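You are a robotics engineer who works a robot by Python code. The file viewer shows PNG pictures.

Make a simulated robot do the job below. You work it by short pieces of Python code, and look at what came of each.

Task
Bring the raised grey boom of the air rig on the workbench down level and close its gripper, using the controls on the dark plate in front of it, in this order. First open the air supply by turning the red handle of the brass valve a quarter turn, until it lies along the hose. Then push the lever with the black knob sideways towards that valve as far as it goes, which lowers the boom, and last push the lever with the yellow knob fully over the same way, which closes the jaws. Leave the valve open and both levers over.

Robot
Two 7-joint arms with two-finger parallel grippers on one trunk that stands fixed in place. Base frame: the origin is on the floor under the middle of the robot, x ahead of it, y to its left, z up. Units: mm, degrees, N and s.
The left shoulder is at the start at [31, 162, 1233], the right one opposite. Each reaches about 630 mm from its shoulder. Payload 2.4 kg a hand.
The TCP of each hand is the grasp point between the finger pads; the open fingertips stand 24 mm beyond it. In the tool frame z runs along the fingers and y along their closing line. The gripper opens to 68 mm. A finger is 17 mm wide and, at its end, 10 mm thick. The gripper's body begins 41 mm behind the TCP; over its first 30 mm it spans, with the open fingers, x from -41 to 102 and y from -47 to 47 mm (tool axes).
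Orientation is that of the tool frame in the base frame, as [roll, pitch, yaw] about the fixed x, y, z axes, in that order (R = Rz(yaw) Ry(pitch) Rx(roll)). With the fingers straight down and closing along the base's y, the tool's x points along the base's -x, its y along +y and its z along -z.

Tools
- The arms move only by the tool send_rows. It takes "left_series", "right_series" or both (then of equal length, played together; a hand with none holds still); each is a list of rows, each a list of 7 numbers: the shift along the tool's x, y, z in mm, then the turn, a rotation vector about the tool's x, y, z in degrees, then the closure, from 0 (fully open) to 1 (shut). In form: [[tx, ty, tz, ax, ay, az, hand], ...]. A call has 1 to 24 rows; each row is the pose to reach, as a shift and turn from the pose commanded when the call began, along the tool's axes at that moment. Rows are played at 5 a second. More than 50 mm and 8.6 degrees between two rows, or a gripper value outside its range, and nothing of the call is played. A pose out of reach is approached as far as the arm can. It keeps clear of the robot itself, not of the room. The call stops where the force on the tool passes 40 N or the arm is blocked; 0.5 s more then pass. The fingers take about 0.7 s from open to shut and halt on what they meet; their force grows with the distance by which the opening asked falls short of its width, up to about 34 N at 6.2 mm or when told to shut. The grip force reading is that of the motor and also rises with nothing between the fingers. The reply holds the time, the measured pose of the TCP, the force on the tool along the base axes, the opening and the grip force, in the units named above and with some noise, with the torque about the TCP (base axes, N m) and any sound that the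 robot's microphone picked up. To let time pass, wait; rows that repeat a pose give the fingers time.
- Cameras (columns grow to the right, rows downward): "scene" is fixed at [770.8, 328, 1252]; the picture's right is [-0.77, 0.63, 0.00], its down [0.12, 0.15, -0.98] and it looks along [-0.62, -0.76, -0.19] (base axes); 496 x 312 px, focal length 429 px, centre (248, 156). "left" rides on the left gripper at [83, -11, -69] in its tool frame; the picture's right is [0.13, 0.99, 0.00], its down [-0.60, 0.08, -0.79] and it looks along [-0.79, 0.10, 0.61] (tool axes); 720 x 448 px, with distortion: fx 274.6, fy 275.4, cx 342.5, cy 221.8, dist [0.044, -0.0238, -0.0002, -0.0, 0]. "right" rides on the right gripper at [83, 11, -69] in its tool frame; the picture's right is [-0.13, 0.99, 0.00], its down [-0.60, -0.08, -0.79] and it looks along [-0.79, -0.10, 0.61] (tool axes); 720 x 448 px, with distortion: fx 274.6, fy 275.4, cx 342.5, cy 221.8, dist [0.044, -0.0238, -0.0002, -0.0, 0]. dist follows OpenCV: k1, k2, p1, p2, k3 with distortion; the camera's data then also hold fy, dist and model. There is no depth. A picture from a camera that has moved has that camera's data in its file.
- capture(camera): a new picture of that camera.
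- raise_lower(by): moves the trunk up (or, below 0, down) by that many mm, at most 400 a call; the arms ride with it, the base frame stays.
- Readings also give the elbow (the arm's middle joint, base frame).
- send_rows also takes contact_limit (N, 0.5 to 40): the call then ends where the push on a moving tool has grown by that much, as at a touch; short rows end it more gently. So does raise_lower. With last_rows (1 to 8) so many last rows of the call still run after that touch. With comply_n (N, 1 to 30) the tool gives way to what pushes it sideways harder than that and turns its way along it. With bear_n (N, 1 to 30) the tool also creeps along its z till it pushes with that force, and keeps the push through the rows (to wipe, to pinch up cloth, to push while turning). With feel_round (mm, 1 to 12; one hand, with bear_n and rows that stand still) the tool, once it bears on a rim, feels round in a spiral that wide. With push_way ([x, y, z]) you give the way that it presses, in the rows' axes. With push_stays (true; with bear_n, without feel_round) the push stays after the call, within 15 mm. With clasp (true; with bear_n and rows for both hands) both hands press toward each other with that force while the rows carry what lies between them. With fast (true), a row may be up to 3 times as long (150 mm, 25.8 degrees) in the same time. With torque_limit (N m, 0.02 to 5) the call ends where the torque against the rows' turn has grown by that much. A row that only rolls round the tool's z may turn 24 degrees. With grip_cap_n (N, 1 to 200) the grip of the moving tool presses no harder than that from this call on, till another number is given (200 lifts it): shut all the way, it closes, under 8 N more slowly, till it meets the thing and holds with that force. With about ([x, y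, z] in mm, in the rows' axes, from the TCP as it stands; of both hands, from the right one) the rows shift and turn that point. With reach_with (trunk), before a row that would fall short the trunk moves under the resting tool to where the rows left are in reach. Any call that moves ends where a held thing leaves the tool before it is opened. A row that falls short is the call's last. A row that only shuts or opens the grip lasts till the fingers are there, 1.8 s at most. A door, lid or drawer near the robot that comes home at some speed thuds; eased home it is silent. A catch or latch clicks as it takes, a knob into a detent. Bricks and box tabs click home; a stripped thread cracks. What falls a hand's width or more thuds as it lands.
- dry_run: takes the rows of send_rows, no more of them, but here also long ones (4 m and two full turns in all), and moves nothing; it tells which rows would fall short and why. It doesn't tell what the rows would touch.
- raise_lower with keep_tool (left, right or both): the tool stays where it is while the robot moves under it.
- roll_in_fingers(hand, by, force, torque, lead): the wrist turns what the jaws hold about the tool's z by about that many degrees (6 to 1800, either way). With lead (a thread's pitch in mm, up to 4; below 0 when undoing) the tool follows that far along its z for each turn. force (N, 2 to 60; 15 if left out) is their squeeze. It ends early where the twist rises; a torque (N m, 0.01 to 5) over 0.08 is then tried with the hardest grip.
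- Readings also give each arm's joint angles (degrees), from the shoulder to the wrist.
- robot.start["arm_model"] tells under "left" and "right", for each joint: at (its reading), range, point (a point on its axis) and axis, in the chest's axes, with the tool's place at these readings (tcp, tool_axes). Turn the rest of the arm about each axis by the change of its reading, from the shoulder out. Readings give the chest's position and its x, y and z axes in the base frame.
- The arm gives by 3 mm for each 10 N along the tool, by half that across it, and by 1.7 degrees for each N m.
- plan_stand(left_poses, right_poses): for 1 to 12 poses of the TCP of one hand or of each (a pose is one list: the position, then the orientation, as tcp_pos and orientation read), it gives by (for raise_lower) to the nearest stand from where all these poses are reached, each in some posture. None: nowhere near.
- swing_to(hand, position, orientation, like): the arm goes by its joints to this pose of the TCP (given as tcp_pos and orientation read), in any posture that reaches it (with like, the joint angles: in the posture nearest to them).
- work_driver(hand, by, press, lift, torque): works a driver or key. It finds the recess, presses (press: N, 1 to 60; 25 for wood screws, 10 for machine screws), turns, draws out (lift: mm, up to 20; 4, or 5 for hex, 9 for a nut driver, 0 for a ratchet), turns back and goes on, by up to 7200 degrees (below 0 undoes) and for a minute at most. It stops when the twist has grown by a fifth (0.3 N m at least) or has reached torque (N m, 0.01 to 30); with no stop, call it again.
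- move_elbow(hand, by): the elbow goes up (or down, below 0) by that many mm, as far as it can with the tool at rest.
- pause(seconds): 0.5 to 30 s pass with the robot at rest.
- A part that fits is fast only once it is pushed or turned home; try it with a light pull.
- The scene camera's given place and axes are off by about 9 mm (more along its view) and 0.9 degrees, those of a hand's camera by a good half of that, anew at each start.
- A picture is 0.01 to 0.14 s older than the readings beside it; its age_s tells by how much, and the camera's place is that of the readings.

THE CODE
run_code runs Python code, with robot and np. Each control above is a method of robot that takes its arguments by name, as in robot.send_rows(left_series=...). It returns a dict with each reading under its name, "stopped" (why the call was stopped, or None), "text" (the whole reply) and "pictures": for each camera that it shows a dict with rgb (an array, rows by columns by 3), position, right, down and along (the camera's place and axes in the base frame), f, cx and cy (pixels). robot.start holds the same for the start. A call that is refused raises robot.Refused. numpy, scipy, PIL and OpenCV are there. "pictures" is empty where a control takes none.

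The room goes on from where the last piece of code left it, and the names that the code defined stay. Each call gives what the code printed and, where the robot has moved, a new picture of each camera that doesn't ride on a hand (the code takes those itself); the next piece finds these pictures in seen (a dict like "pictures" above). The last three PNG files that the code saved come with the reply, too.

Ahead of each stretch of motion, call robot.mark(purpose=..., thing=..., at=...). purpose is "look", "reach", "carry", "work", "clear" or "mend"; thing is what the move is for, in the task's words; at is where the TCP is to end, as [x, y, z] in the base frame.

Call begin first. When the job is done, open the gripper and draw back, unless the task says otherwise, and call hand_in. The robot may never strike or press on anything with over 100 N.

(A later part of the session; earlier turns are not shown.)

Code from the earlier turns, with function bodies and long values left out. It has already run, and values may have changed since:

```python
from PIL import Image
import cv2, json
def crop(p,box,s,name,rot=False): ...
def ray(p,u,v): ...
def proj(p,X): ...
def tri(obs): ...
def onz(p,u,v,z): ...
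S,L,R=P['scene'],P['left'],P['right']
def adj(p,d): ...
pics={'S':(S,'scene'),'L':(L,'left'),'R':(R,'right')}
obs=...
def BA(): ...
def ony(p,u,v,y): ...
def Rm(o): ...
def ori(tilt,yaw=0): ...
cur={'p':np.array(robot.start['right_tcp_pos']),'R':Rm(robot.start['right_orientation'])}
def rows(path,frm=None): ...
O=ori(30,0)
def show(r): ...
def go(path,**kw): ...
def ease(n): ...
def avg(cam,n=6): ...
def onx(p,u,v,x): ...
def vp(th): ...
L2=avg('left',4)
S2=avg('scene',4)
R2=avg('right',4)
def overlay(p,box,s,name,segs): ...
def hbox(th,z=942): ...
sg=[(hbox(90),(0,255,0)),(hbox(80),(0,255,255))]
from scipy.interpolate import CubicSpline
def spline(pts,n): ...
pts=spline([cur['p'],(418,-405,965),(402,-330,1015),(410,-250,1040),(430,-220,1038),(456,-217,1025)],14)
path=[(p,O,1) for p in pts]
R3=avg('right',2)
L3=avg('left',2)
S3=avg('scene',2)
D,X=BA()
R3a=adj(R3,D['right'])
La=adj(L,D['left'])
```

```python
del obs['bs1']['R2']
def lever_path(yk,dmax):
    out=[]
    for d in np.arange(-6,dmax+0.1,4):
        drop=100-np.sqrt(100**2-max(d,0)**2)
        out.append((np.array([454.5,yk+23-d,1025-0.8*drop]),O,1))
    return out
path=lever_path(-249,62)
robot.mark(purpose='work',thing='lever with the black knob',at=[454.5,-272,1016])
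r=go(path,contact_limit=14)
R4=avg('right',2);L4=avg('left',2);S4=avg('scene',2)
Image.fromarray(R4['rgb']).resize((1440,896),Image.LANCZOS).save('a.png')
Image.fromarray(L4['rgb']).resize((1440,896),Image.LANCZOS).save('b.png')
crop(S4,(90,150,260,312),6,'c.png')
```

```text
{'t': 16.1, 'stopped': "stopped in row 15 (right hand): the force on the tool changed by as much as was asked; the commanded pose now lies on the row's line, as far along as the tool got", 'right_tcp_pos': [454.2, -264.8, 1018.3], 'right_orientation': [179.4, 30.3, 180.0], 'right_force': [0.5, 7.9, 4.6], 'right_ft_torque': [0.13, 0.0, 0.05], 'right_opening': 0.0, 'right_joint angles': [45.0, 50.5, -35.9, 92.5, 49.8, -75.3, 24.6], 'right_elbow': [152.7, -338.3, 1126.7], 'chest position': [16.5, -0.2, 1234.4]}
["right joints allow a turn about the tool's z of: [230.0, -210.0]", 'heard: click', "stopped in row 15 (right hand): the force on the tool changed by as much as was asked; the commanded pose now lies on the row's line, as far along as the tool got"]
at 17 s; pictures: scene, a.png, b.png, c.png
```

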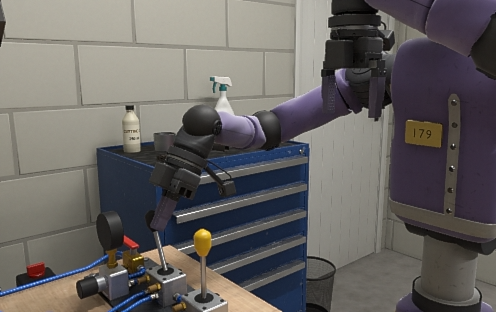

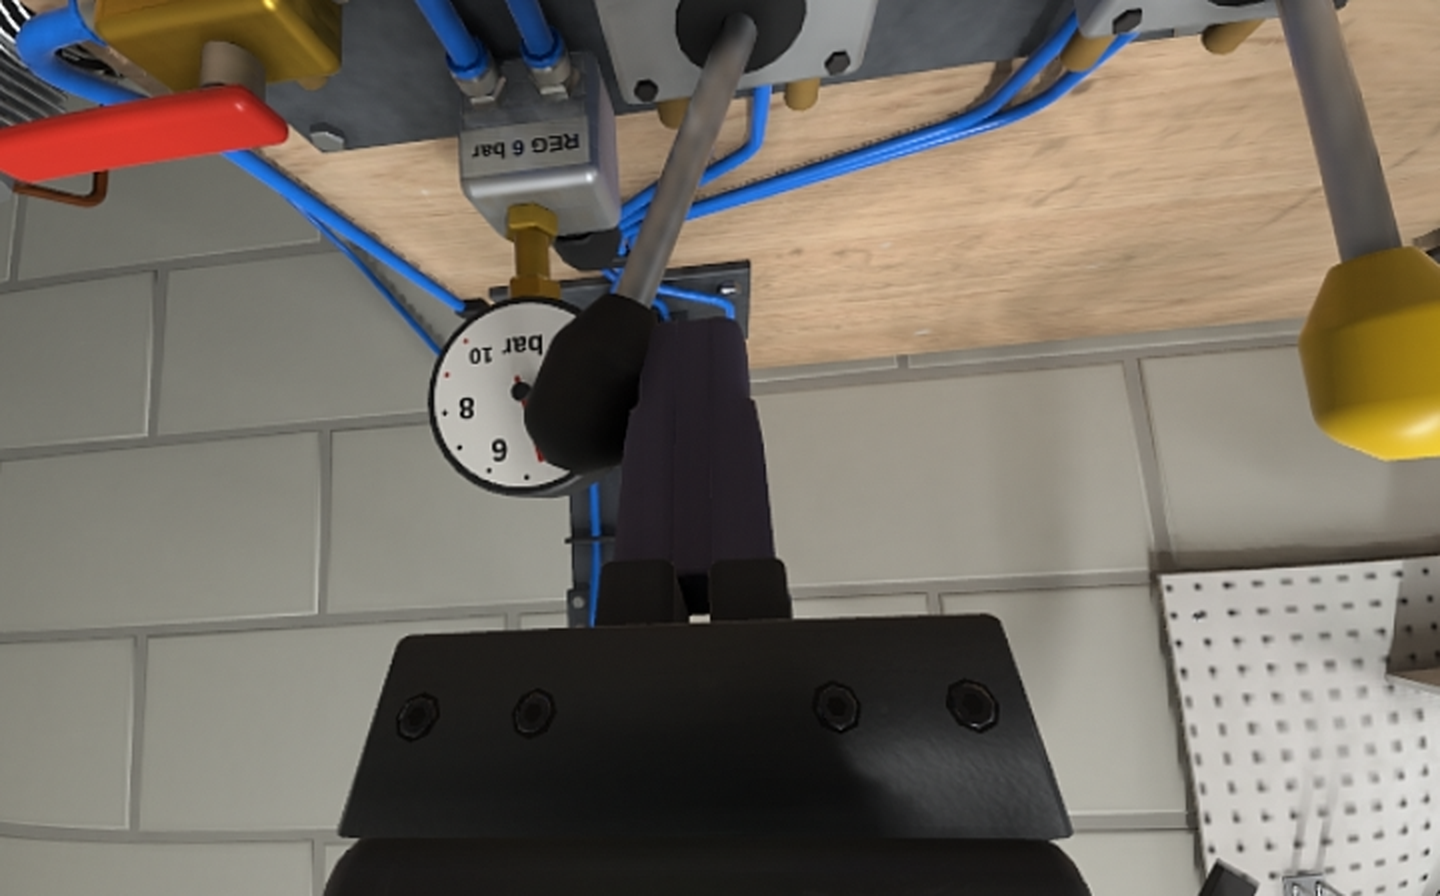

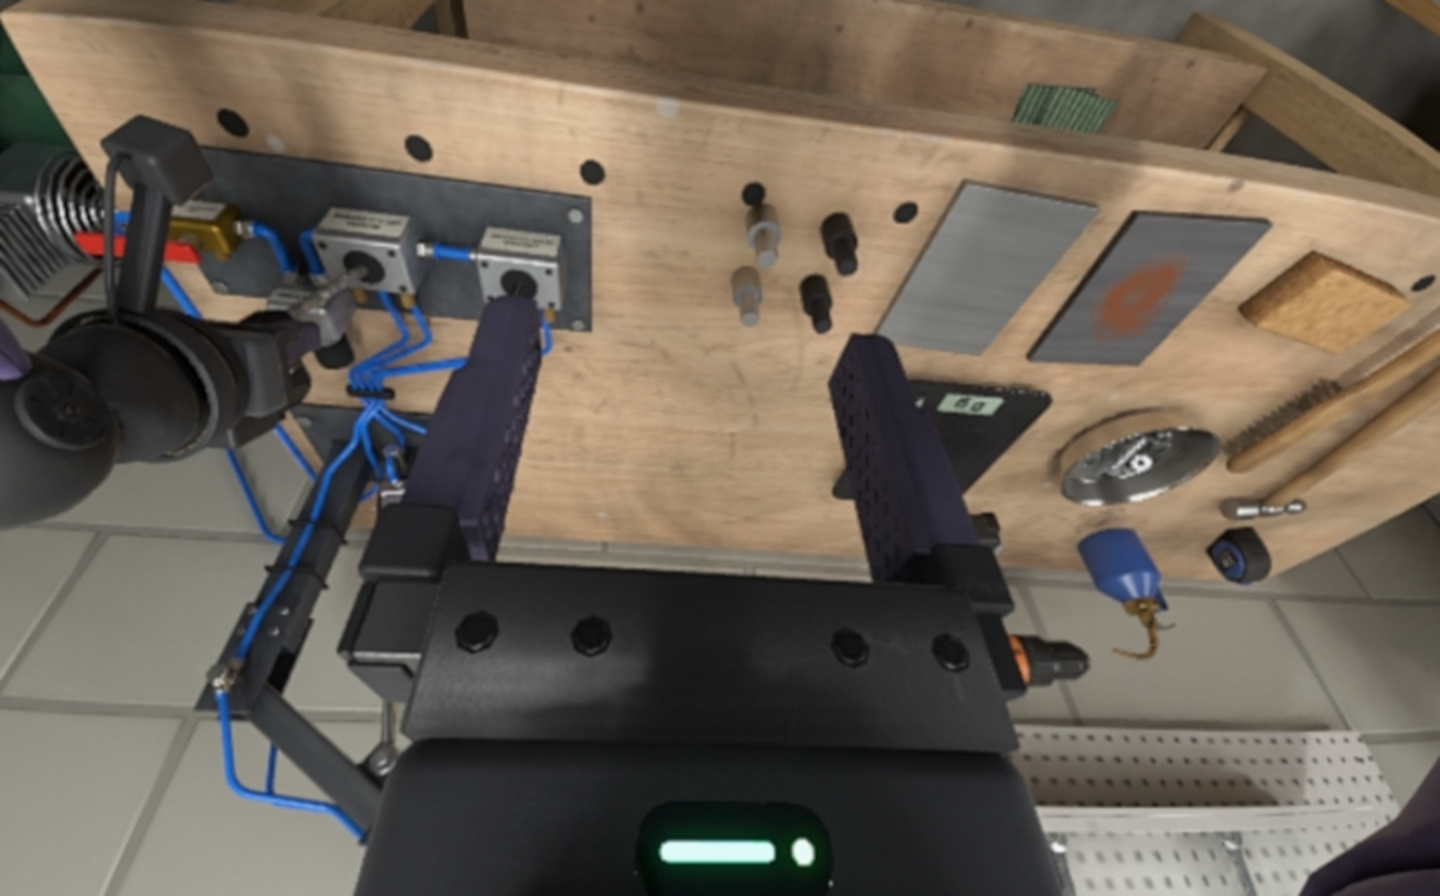

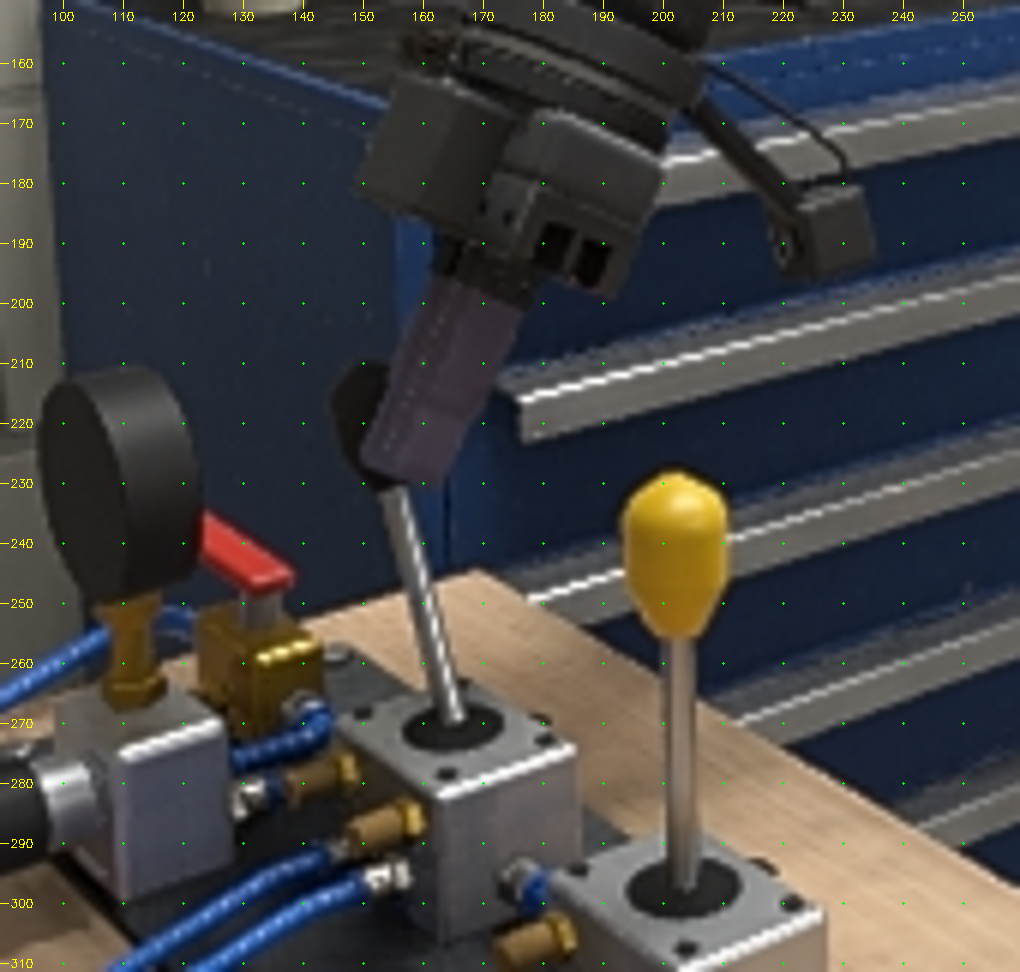

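```python
pts=spline([cur['p'],(453,-225,1035),(451,-170,1068),(451,-135,1073),(453,-110,1060),(454.5,-105,1025)],12)
print(pts.round(0))
cur['R']=O
path=[(p,O,1) for p in pts]
t=robot.dry_run(right_series=rows(path))['text'];print(t)
if 'every row' in t:
    robot.mark(purpose='reach',thing='lever with the yellow knob',at=pts[-1].tolist())
    r=go(path)
R5=avg('right',2);L5=avg('left',2);S5=avg('scene',2)
Image.fromarray(R5['rgb']).resize((1440,896),Image.LANCZOS).save('a.png')
Image.fromarray(L5['rgb']).resize((1440,896),Image.LANCZOS).save('b.png')
Image.fromarray(S5['rgb']).resize((1488,936),Image.LANCZOS).save('c.png')
```

```text
[[ 454. -257. 1021.]
 [ 454. -244. 1026.]
 [ 453. -229. 1033.]
 [ 453. -212. 1043.]
 [ 452. -193. 1055.]
 [ 451. -174. 1066.]
 [ 451. -152. 1073.]
 [ 451. -130. 1072.]
 [ 453. -112. 1063.]
 [ 454. -105. 1048.]
 [ 454. -105. 1035.]
 [ 454. -105. 1025.]]
every row is in reach
{'t': 21.9, 'stopped': None, 'right_tcp_pos': [453.7, -108.2, 1023.5], 'right_orientation': [180.0, 30.1, 179.9], 'right_force': [-0.1, 0.1, 0.5], 'right_ft_torque': [0.03, -0.01, -0.02], 'right_opening': 0.0, 'right_joint angles': [52.6, 27.3, -48.1, 97.3, 32.5, -90.6, 45.7], 'right_elbow': [212.8, -253.5, 1101.5], 'chest position': [17.3, -1.2, 1233.4]}
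["right joints allow a turn about the tool's z of: [180.0, -250.0]"]
at 22 s; pictures: scene, a.png, b.png, c.png
```

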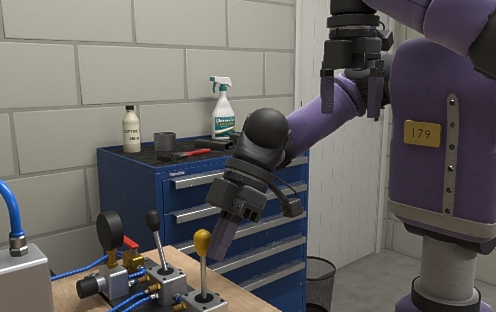

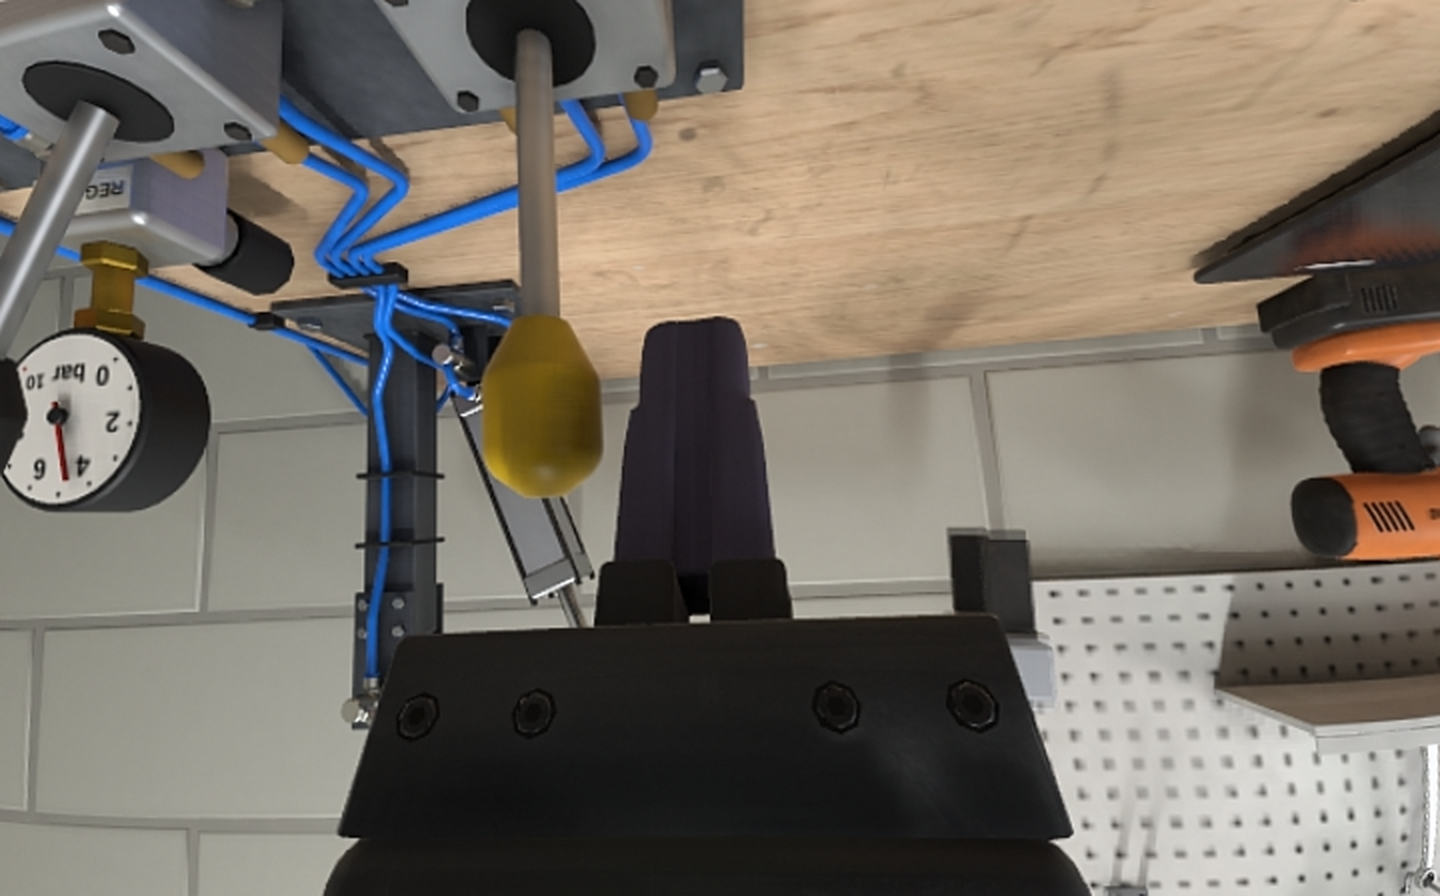

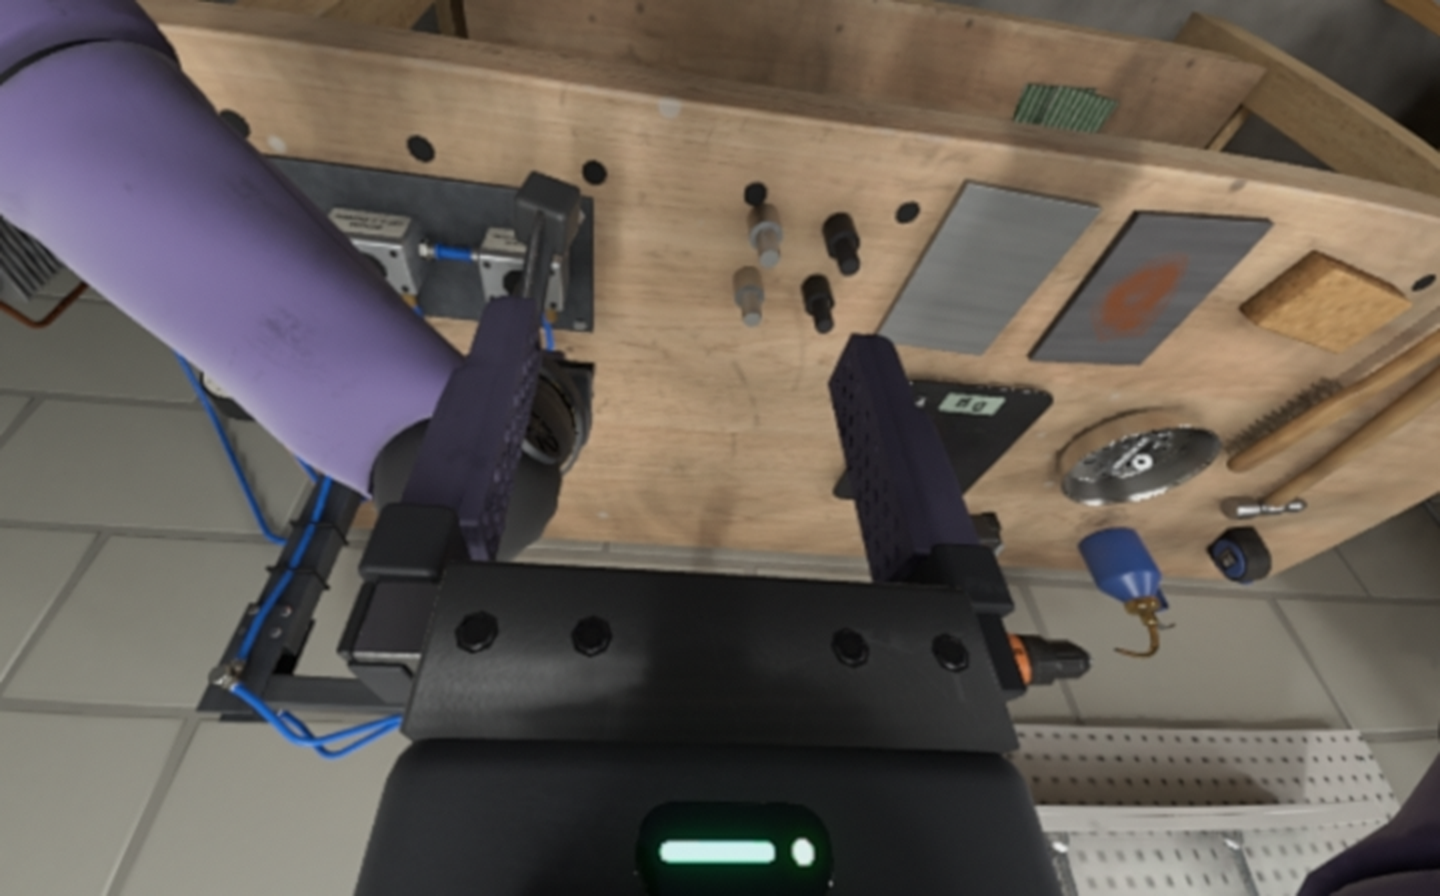

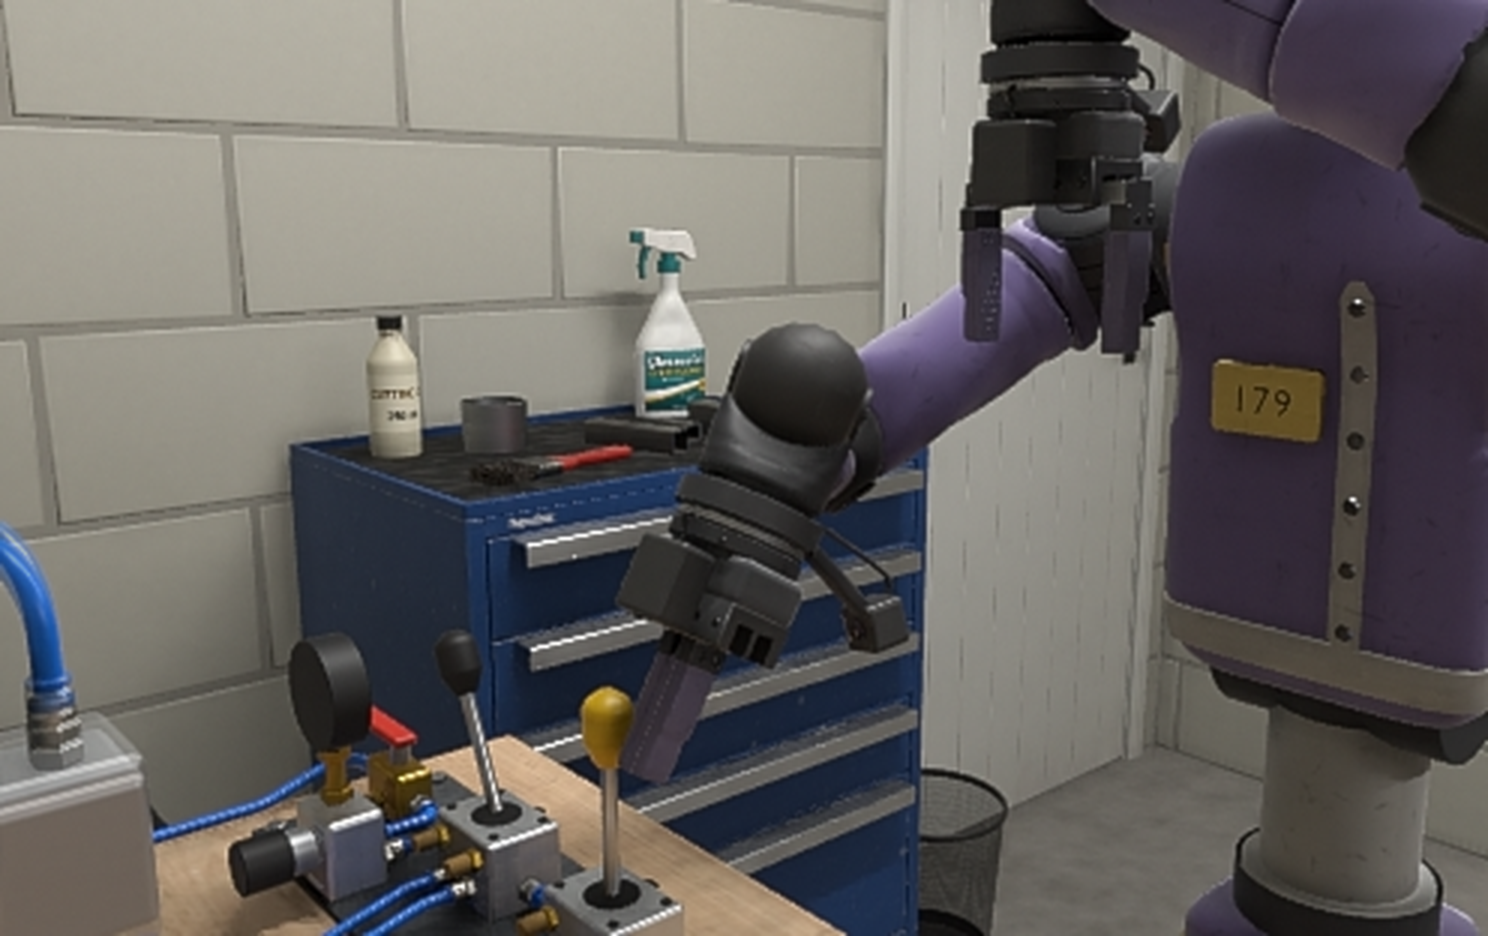

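```python
import time
for i in range(4):
    time.sleep(0.7)
    r=robot.capture(camera='scene');a=r['pictures']['scene']['rgb'].astype(int)
    m=(a[150:,:30,2]-a[150:,:30,0]>70);ys=np.where(m.any(1))[0]+150
    print(r['t'],ys.min(),ys.max(),[l for l in r['text'].split('\n') if 'heard' in l])
R5=avg('right',2);L5=avg('left',2);S5=avg('scene',2)
crop(R5,(420,220,580,380),5,'a.png')
crop(L5,(80,280,220,400),8,'b.png')
Image.fromarray(S5['rgb']).resize((992,624),Image.LANCZOS).save('c.png')
```

```text
Traceback (most recent call last):
  File "code15", line 6, in <module>
    print(r['t'],ys.min(),ys.max(),[l for l in r['text'].split('\n') if 'heard' in l])
          ~^^^^^
KeyError: 't'
at 22 s; pictures: none, as the robot has not moved
```

```python
for i in range(4):
    time.sleep(0.7)
    r=robot.capture(camera='scene');a=r['pictures']['scene']['rgb'].astype(int)
    m=(a[150:275,:30,2]-a[150:275,:30,0]>70);ys=np.where(m.any(1))[0]+150
    print(ys.min(),ys.max(),r['text'][:120])
R5=avg('right',2);L5=avg('left',2);S5=avg('scene',2)
crop(R5,(420,220,580,380),5,'a.png')
crop(L5,(80,280,220,400),8,'b.png')
Image.fromarray(S5['rgb']).resize((992,624),Image.LANCZOS).save('c.png')
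```

```text
180 235 taken
180 235 taken
180 235 taken
180 235 taken
at 22 s; pictures: a.png, b.png, c.png
```

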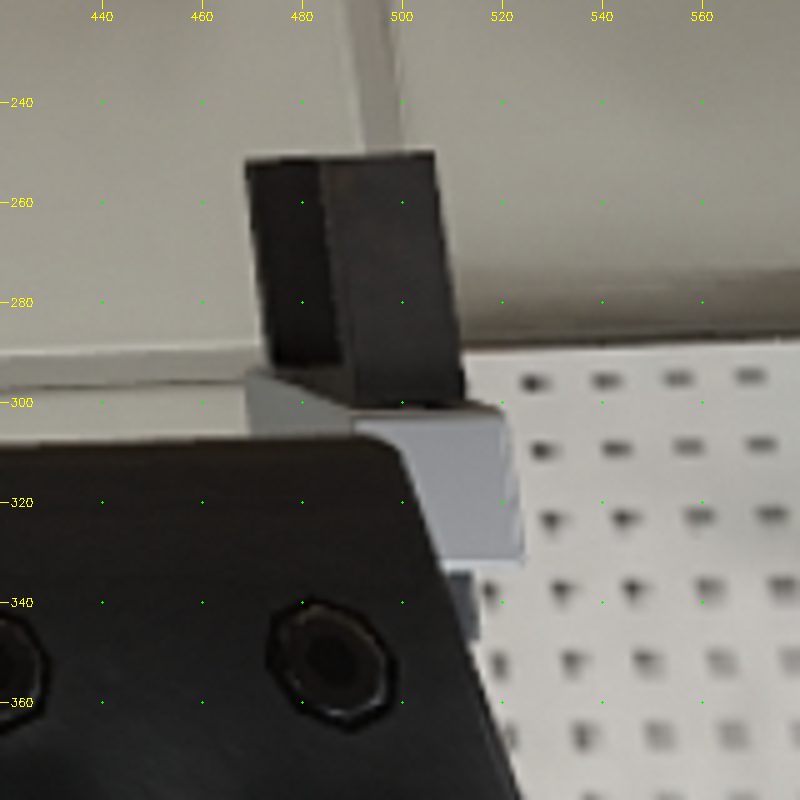

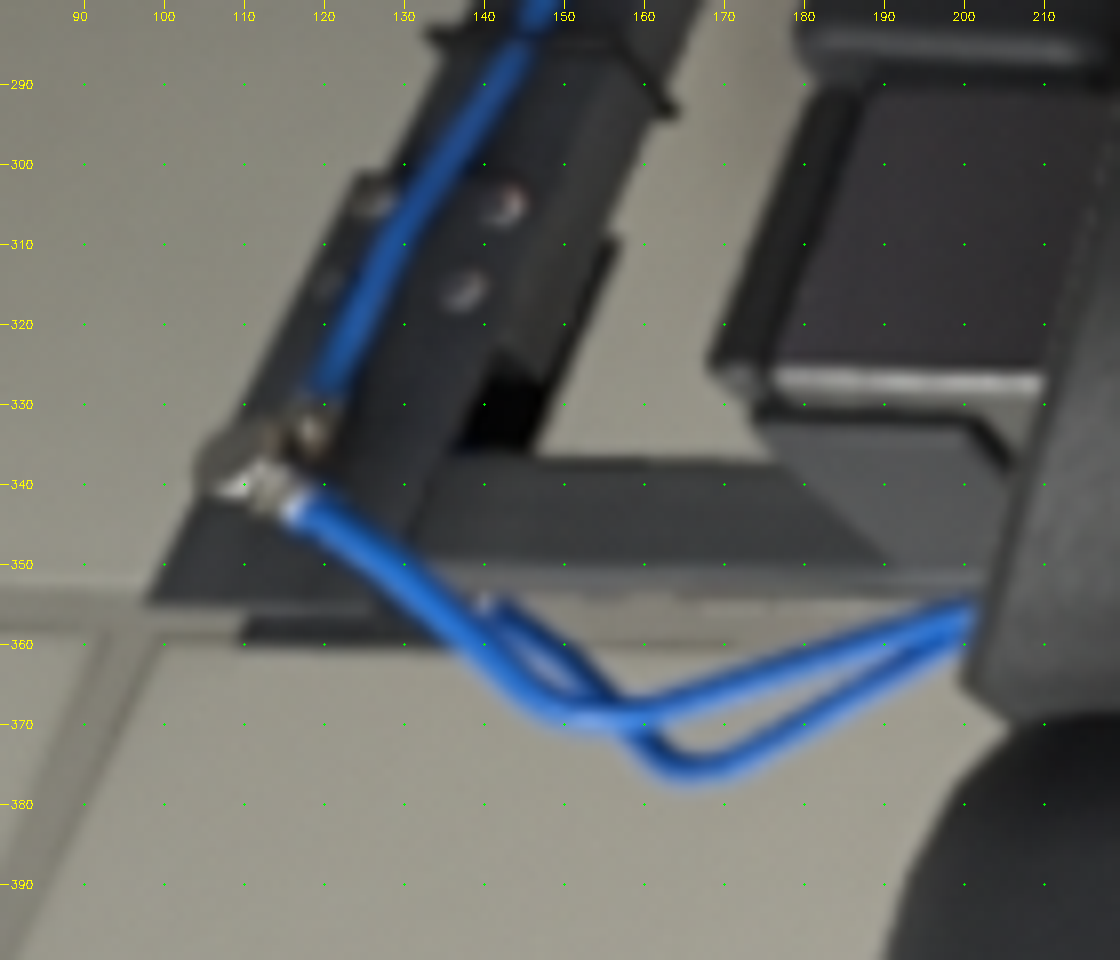

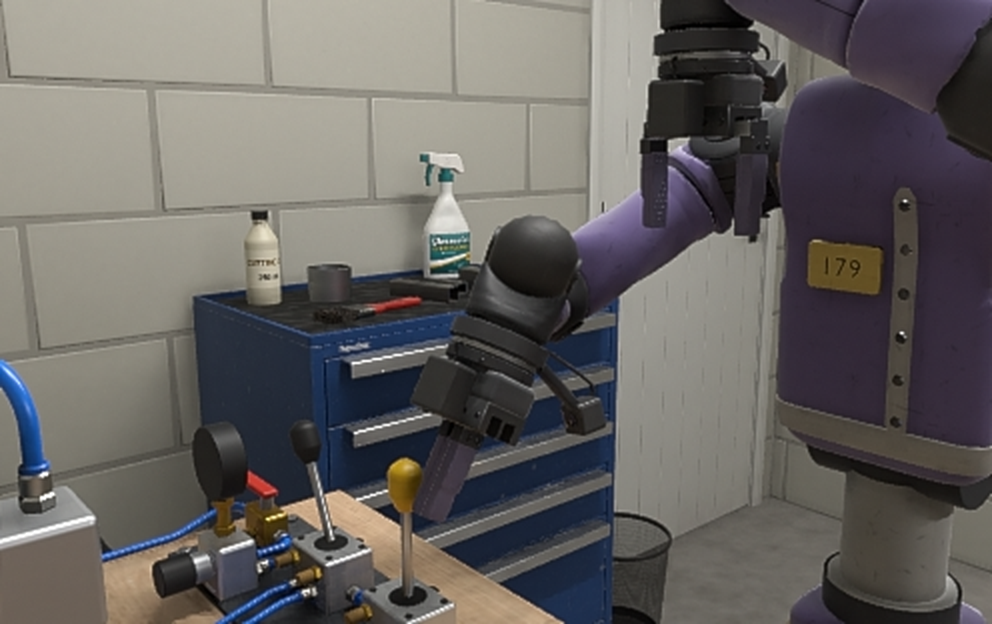

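```python
def boomrow():
    a=robot.capture(camera='scene')['pictures']['scene']['rgb'].astype(int)
    m=(a[150:275,:30,2]-a[150:275,:30,0]>70);return (np.where(m.any(1))[0]+150).min()
robot.mark(purpose='work',thing='lever with the yellow knob',at=[454.5,-155,1018])
b0=boomrow();r=robot.pause(seconds=1);b1=boomrow();print(b0,b1);show(r)
if abs(b1-b0)<=2:
    cur['p']=np.array(r['right_tcp_pos']);cur['R']=O
    path=lever_path(-139,46)
    r=go(path,contact_limit=14)
R6=avg('right',2);S6=avg('scene',2)
Image.fromarray(R6['rgb']).resize((1440,896),Image.LANCZOS).save('a.png')
crop(S6,(0,150,260,312),5,'c.png')
```

```text
180 182
{'t': 23.5, 'stopped': None, 'right_tcp_pos': [452.5, -108.8, 1024.2], 'right_orientation': [180.0, 30.1, 179.9], 'right_force': [0.1, 0.7, 0.0], 'right_ft_torque': [-0.01, 0.01, 0.04], 'right_opening': 0.0, 'right_joint angles': [52.6, 27.3, -48.1, 97.5, 32.5, -90.7, 45.7], 'right_elbow': [212.8, -253.5, 1101.5], 'chest position': [17.4, -1.2, 1233.4]}
[]
{'t': 26.6, 'stopped': None, 'right_tcp_pos': [456.7, -154.3, 1018.9], 'right_orientation': [179.5, 30.5, 180.0], 'right_force': [2.6, 9.2, 6.9], 'right_ft_torque': [0.18, -0.11, 0.08], 'right_opening': 0.0, 'right_joint angles': [49.4, 35.4, -43.9, 97.8, 36.9, -85.2, 39.9], 'right_elbow': [195.7, -285.4, 1106.7], 'chest position': [16.9, 3.1, 1232.8]}
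["right joints allow a turn about the tool's z of: [190.0, -240.0]", 'heard: click']
at 27 s; pictures: scene, a.png, c.png
```

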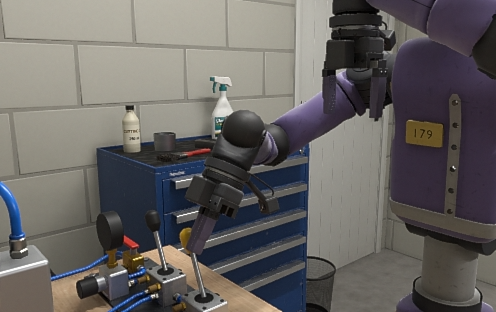

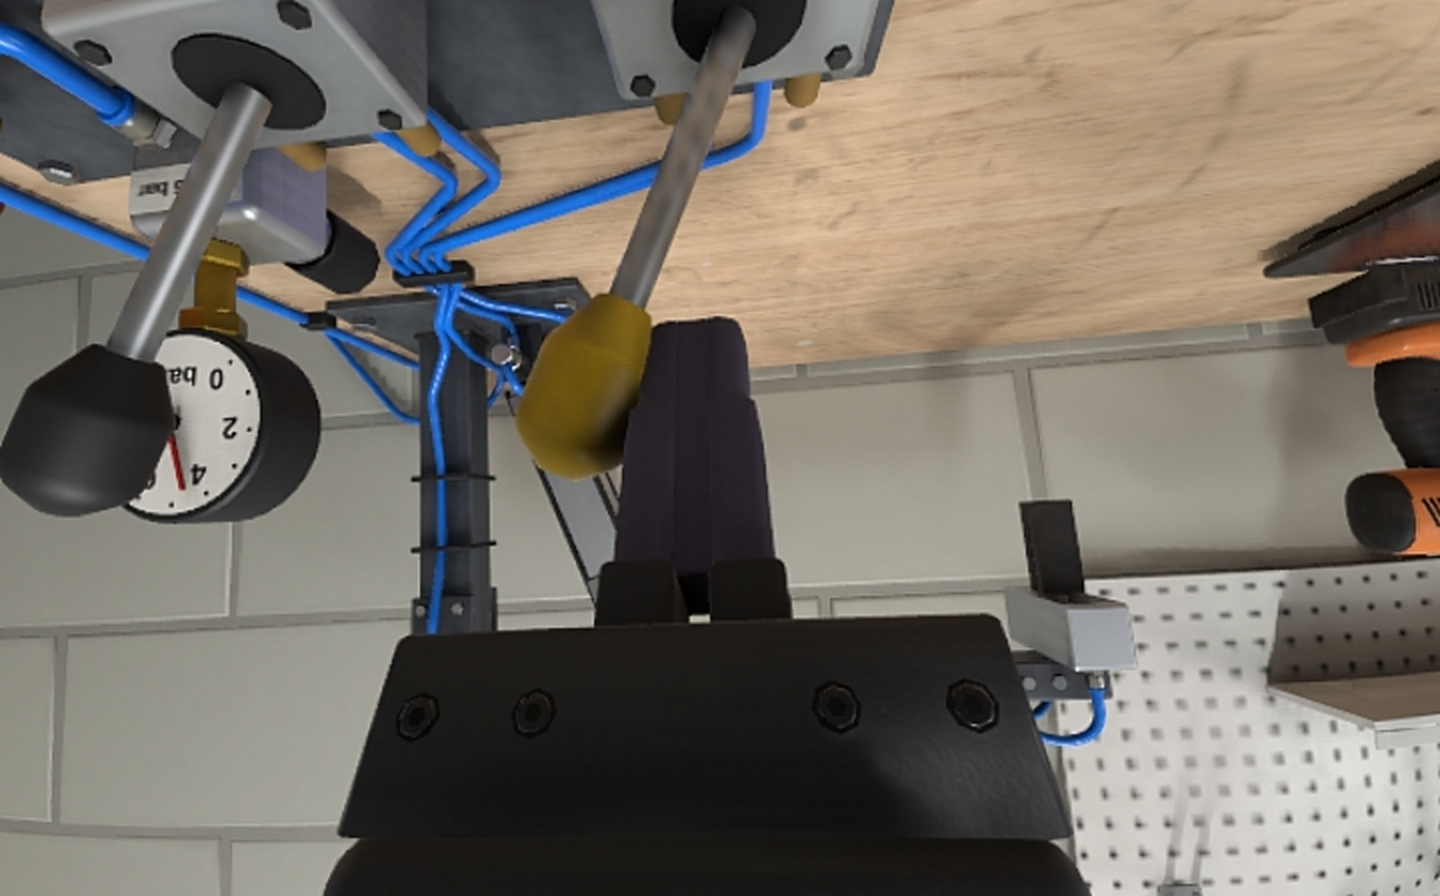

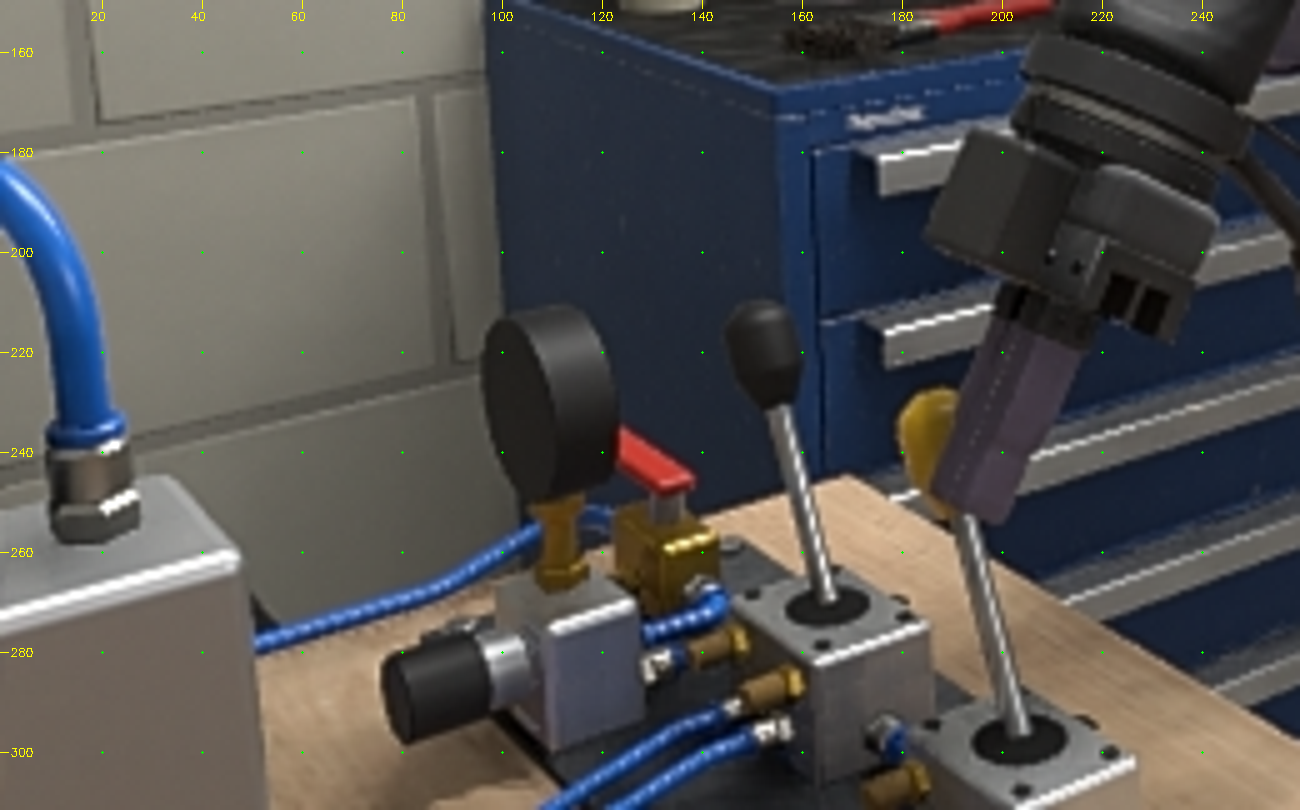

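```python
cur['R']=O;cur['p']=cur['p']+[-1,-3,-1]
pts=spline([cur['p'],(445,-143,1036),(415,-155,1066),(375,-205,1082),(335,-265,1090)],11)
path=[(p,O,float(np.clip((p[0]-365)/55,0,1))) for p in pts]
t=robot.dry_run(right_series=rows(path))['text'];print(t,pts.round(0))
if 'every row' in t:
    robot.mark(purpose='clear',thing='lever with the yellow knob',at=pts[-1].tolist())
    r=go(path)
R7=avg('right',3);L7=avg('left',3);S7=avg('scene',3)
Image.fromarray(R7['rgb']).resize((1440,896),Image.LANCZOS).save('a.png')
Image.fromarray(L7['rgb']).resize((1440,896),Image.LANCZOS).save('b.png')
crop(S7,(0,150,260,312),5,'c.png')
```

```text
every row is in reach [[ 452. -151. 1025.]
 [ 445. -143. 1036.]
 [ 433. -143. 1050.]
 [ 417. -154. 1065.]
 [ 400. -170. 1075.]
 [ 386. -189. 1080.]
 [ 372. -209. 1083.]
 [ 360. -228. 1085.]
 [ 349. -244. 1087.]
 [ 340. -257. 1089.]
 [ 335. -265. 1090.]]
{'t': 29.2, 'stopped': None, 'right_tcp_pos': [336.6, -267.4, 1087.4], 'right_orientation': [-179.8, 30.1, -180.0], 'right_force': [0.9, 0.0, -0.7], 'right_ft_torque': [-0.01, 0.01, 0.0], 'right_opening': 67.9, 'right_joint angles': [24.8, 79.8, -17.6, 130.8, 64.8, -78.1, 44.3], 'right_elbow': [73.5, -399.5, 1196.0], 'chest position': [15.3, -2.8, 1234.2]}
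["right joints allow a turn about the tool's z of: [150.0, -210.0]"]
at 29 s; pictures: scene, a.png, b.png, c.png
```

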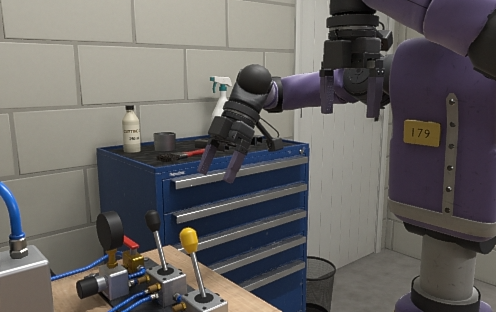

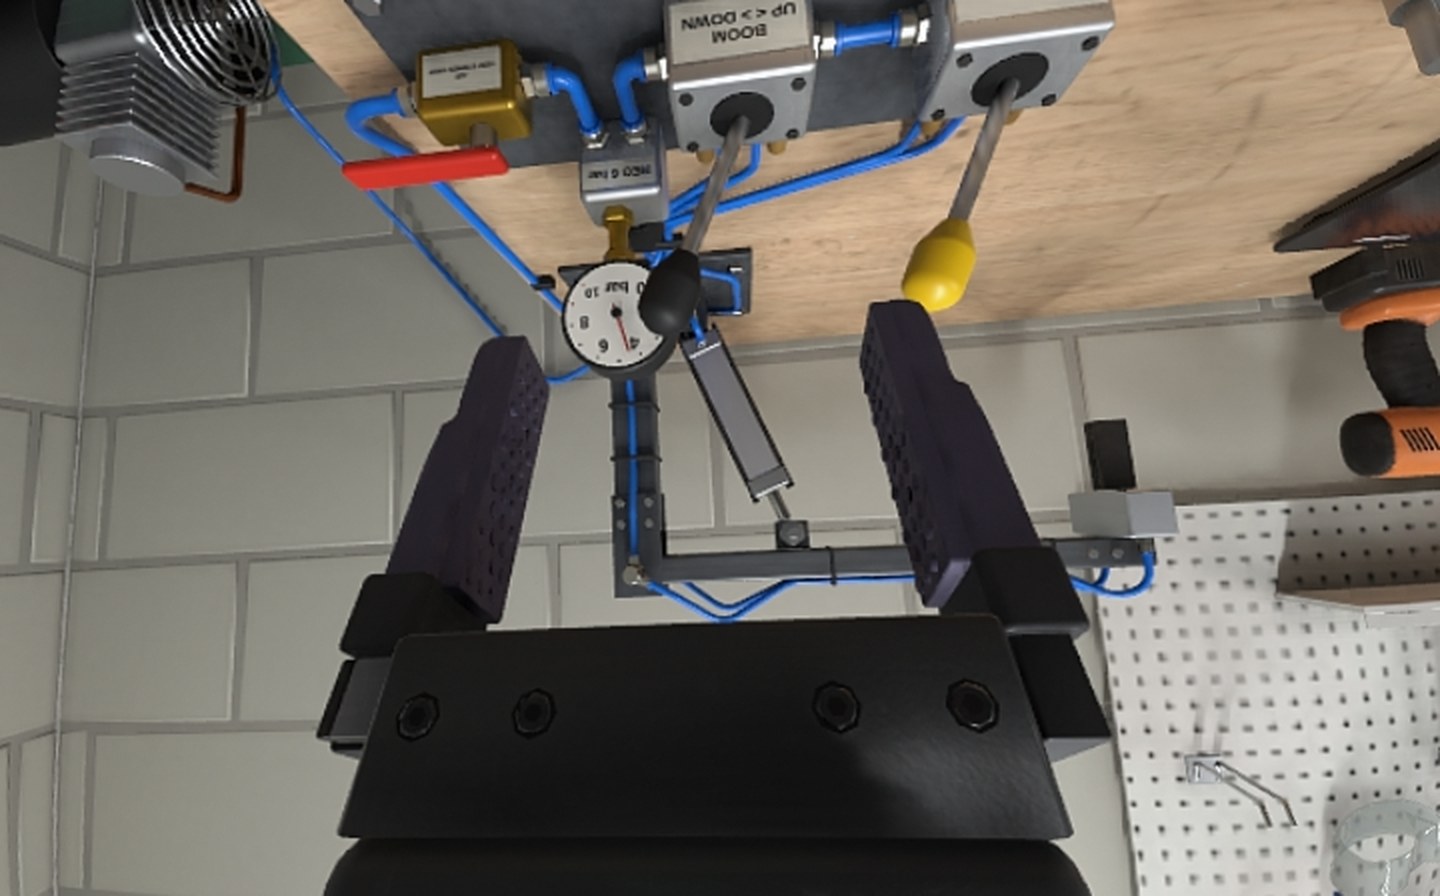

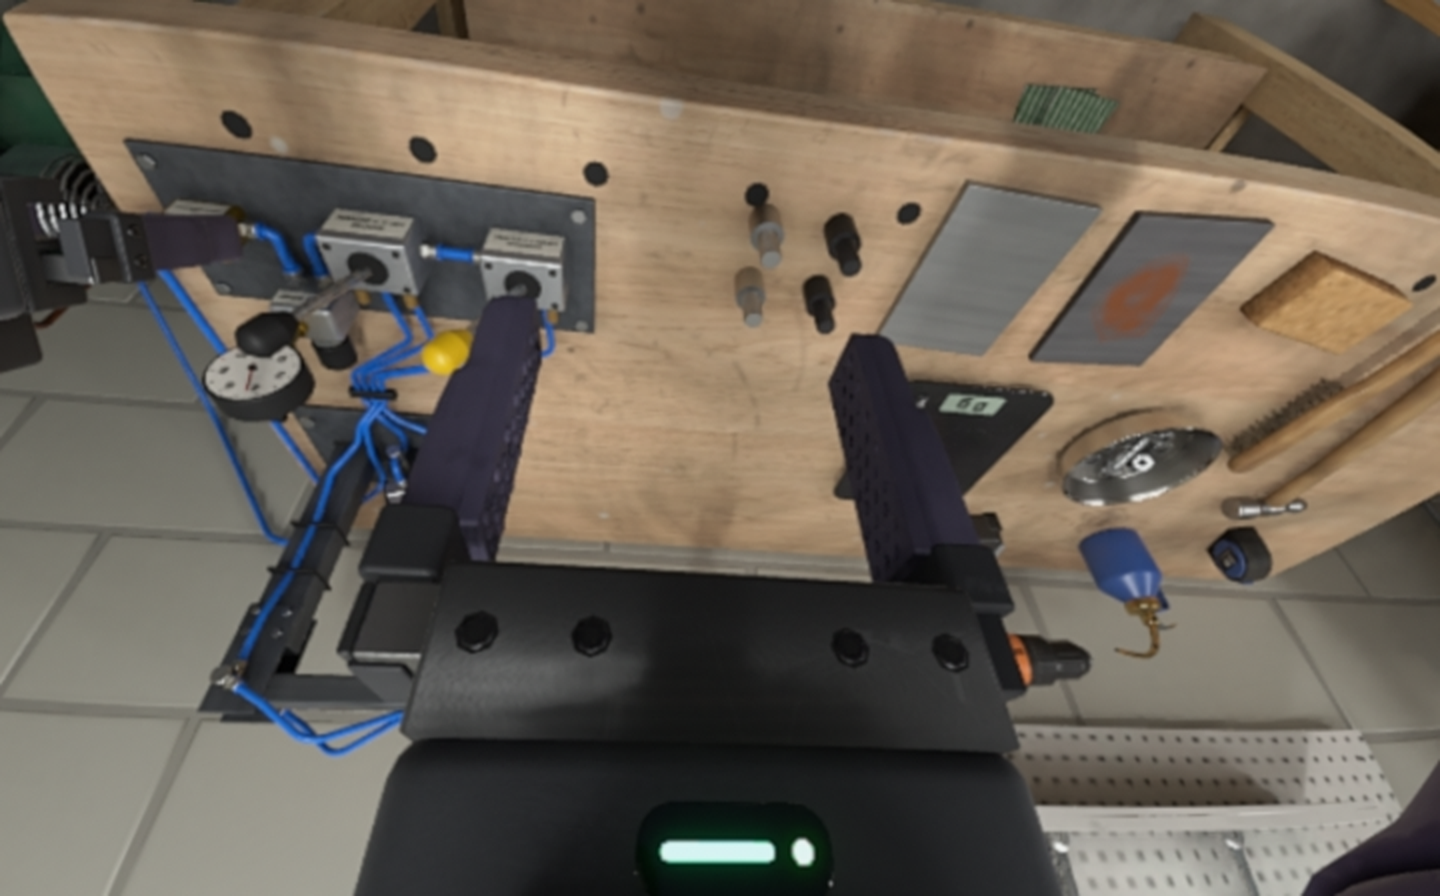

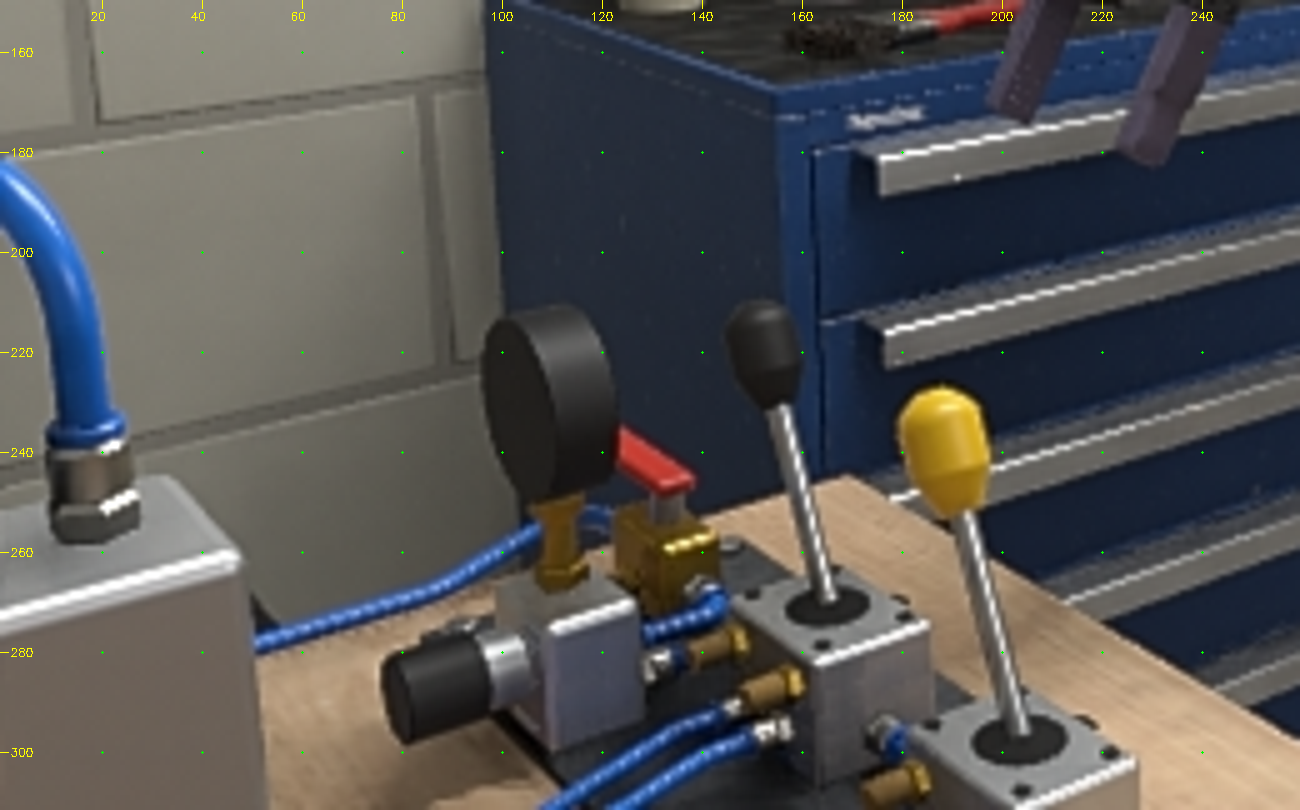

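```python
R7a=adj(R7,D['right'])
a,b=onx(R7a,335,289.5,752),onx(R7a,560,283,752);print('boom',a,b,np.degrees(np.arctan2(b[2]-a[2],b[1]-a[1])))
im=R7['rgb'].astype(int);m=(im[...,0]-im[...,1]>70)&(im[...,0]-im[...,2]>70)&(im[...,1]<90)
q=np.array([onz(R7a,u,np.where(m[70:100,u])[0].max()+70.5,939) for u in range(186,248)])
print('valve angle',90-np.degrees(np.arctan(np.polyfit(q[:,1],q[:,0],1)[0])))
for n,(p,k) in {'black':((371,60),(333,150)),'yellow':((505,42),(468,137))}.items():
    a,b=onx(R7a,*p,459.3),onx(R7a,*k,459.3);print(n,np.degrees(np.arctan2(a[1]-b[1],b[2]-a[2])))
crop(R7,(510,195,620,305),8,'a.png')
```

```text
boom [ 752.  -332.9 1160.8] [ 752.    51.9 1165.7] 0.7295585925469438
valve angle 90.47327686565798
black 26.11859959330643
yellow 25.55212681451309
at 29 s; pictures: a.png
```

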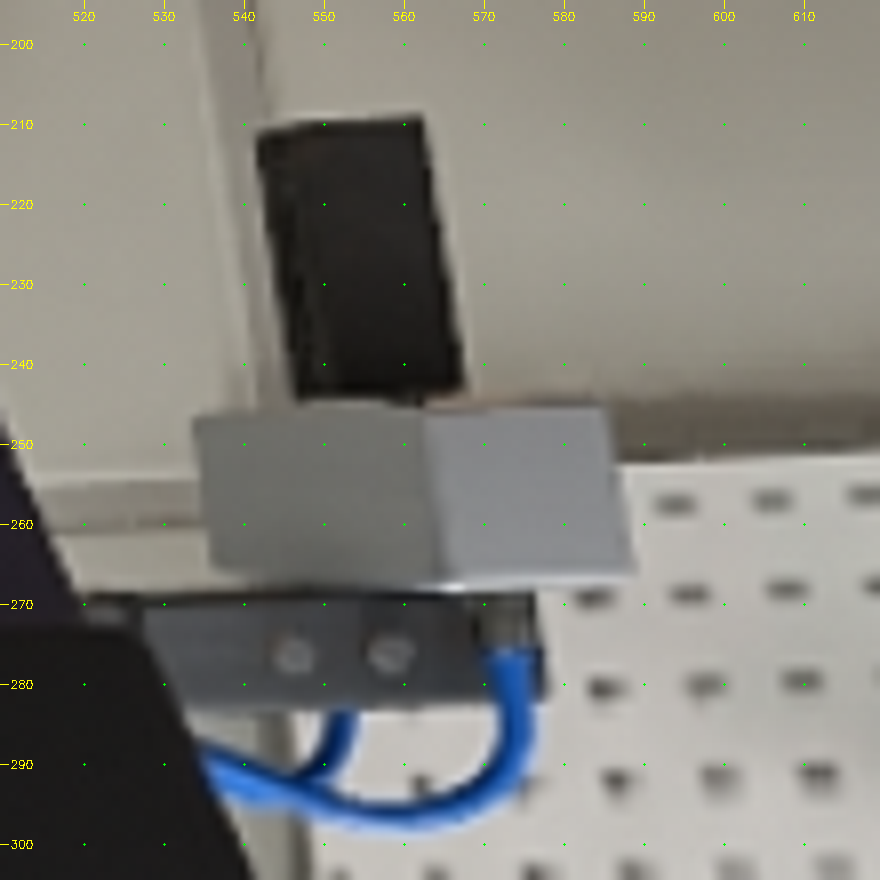

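Request:
hand_in()

```text
Handed in.
```

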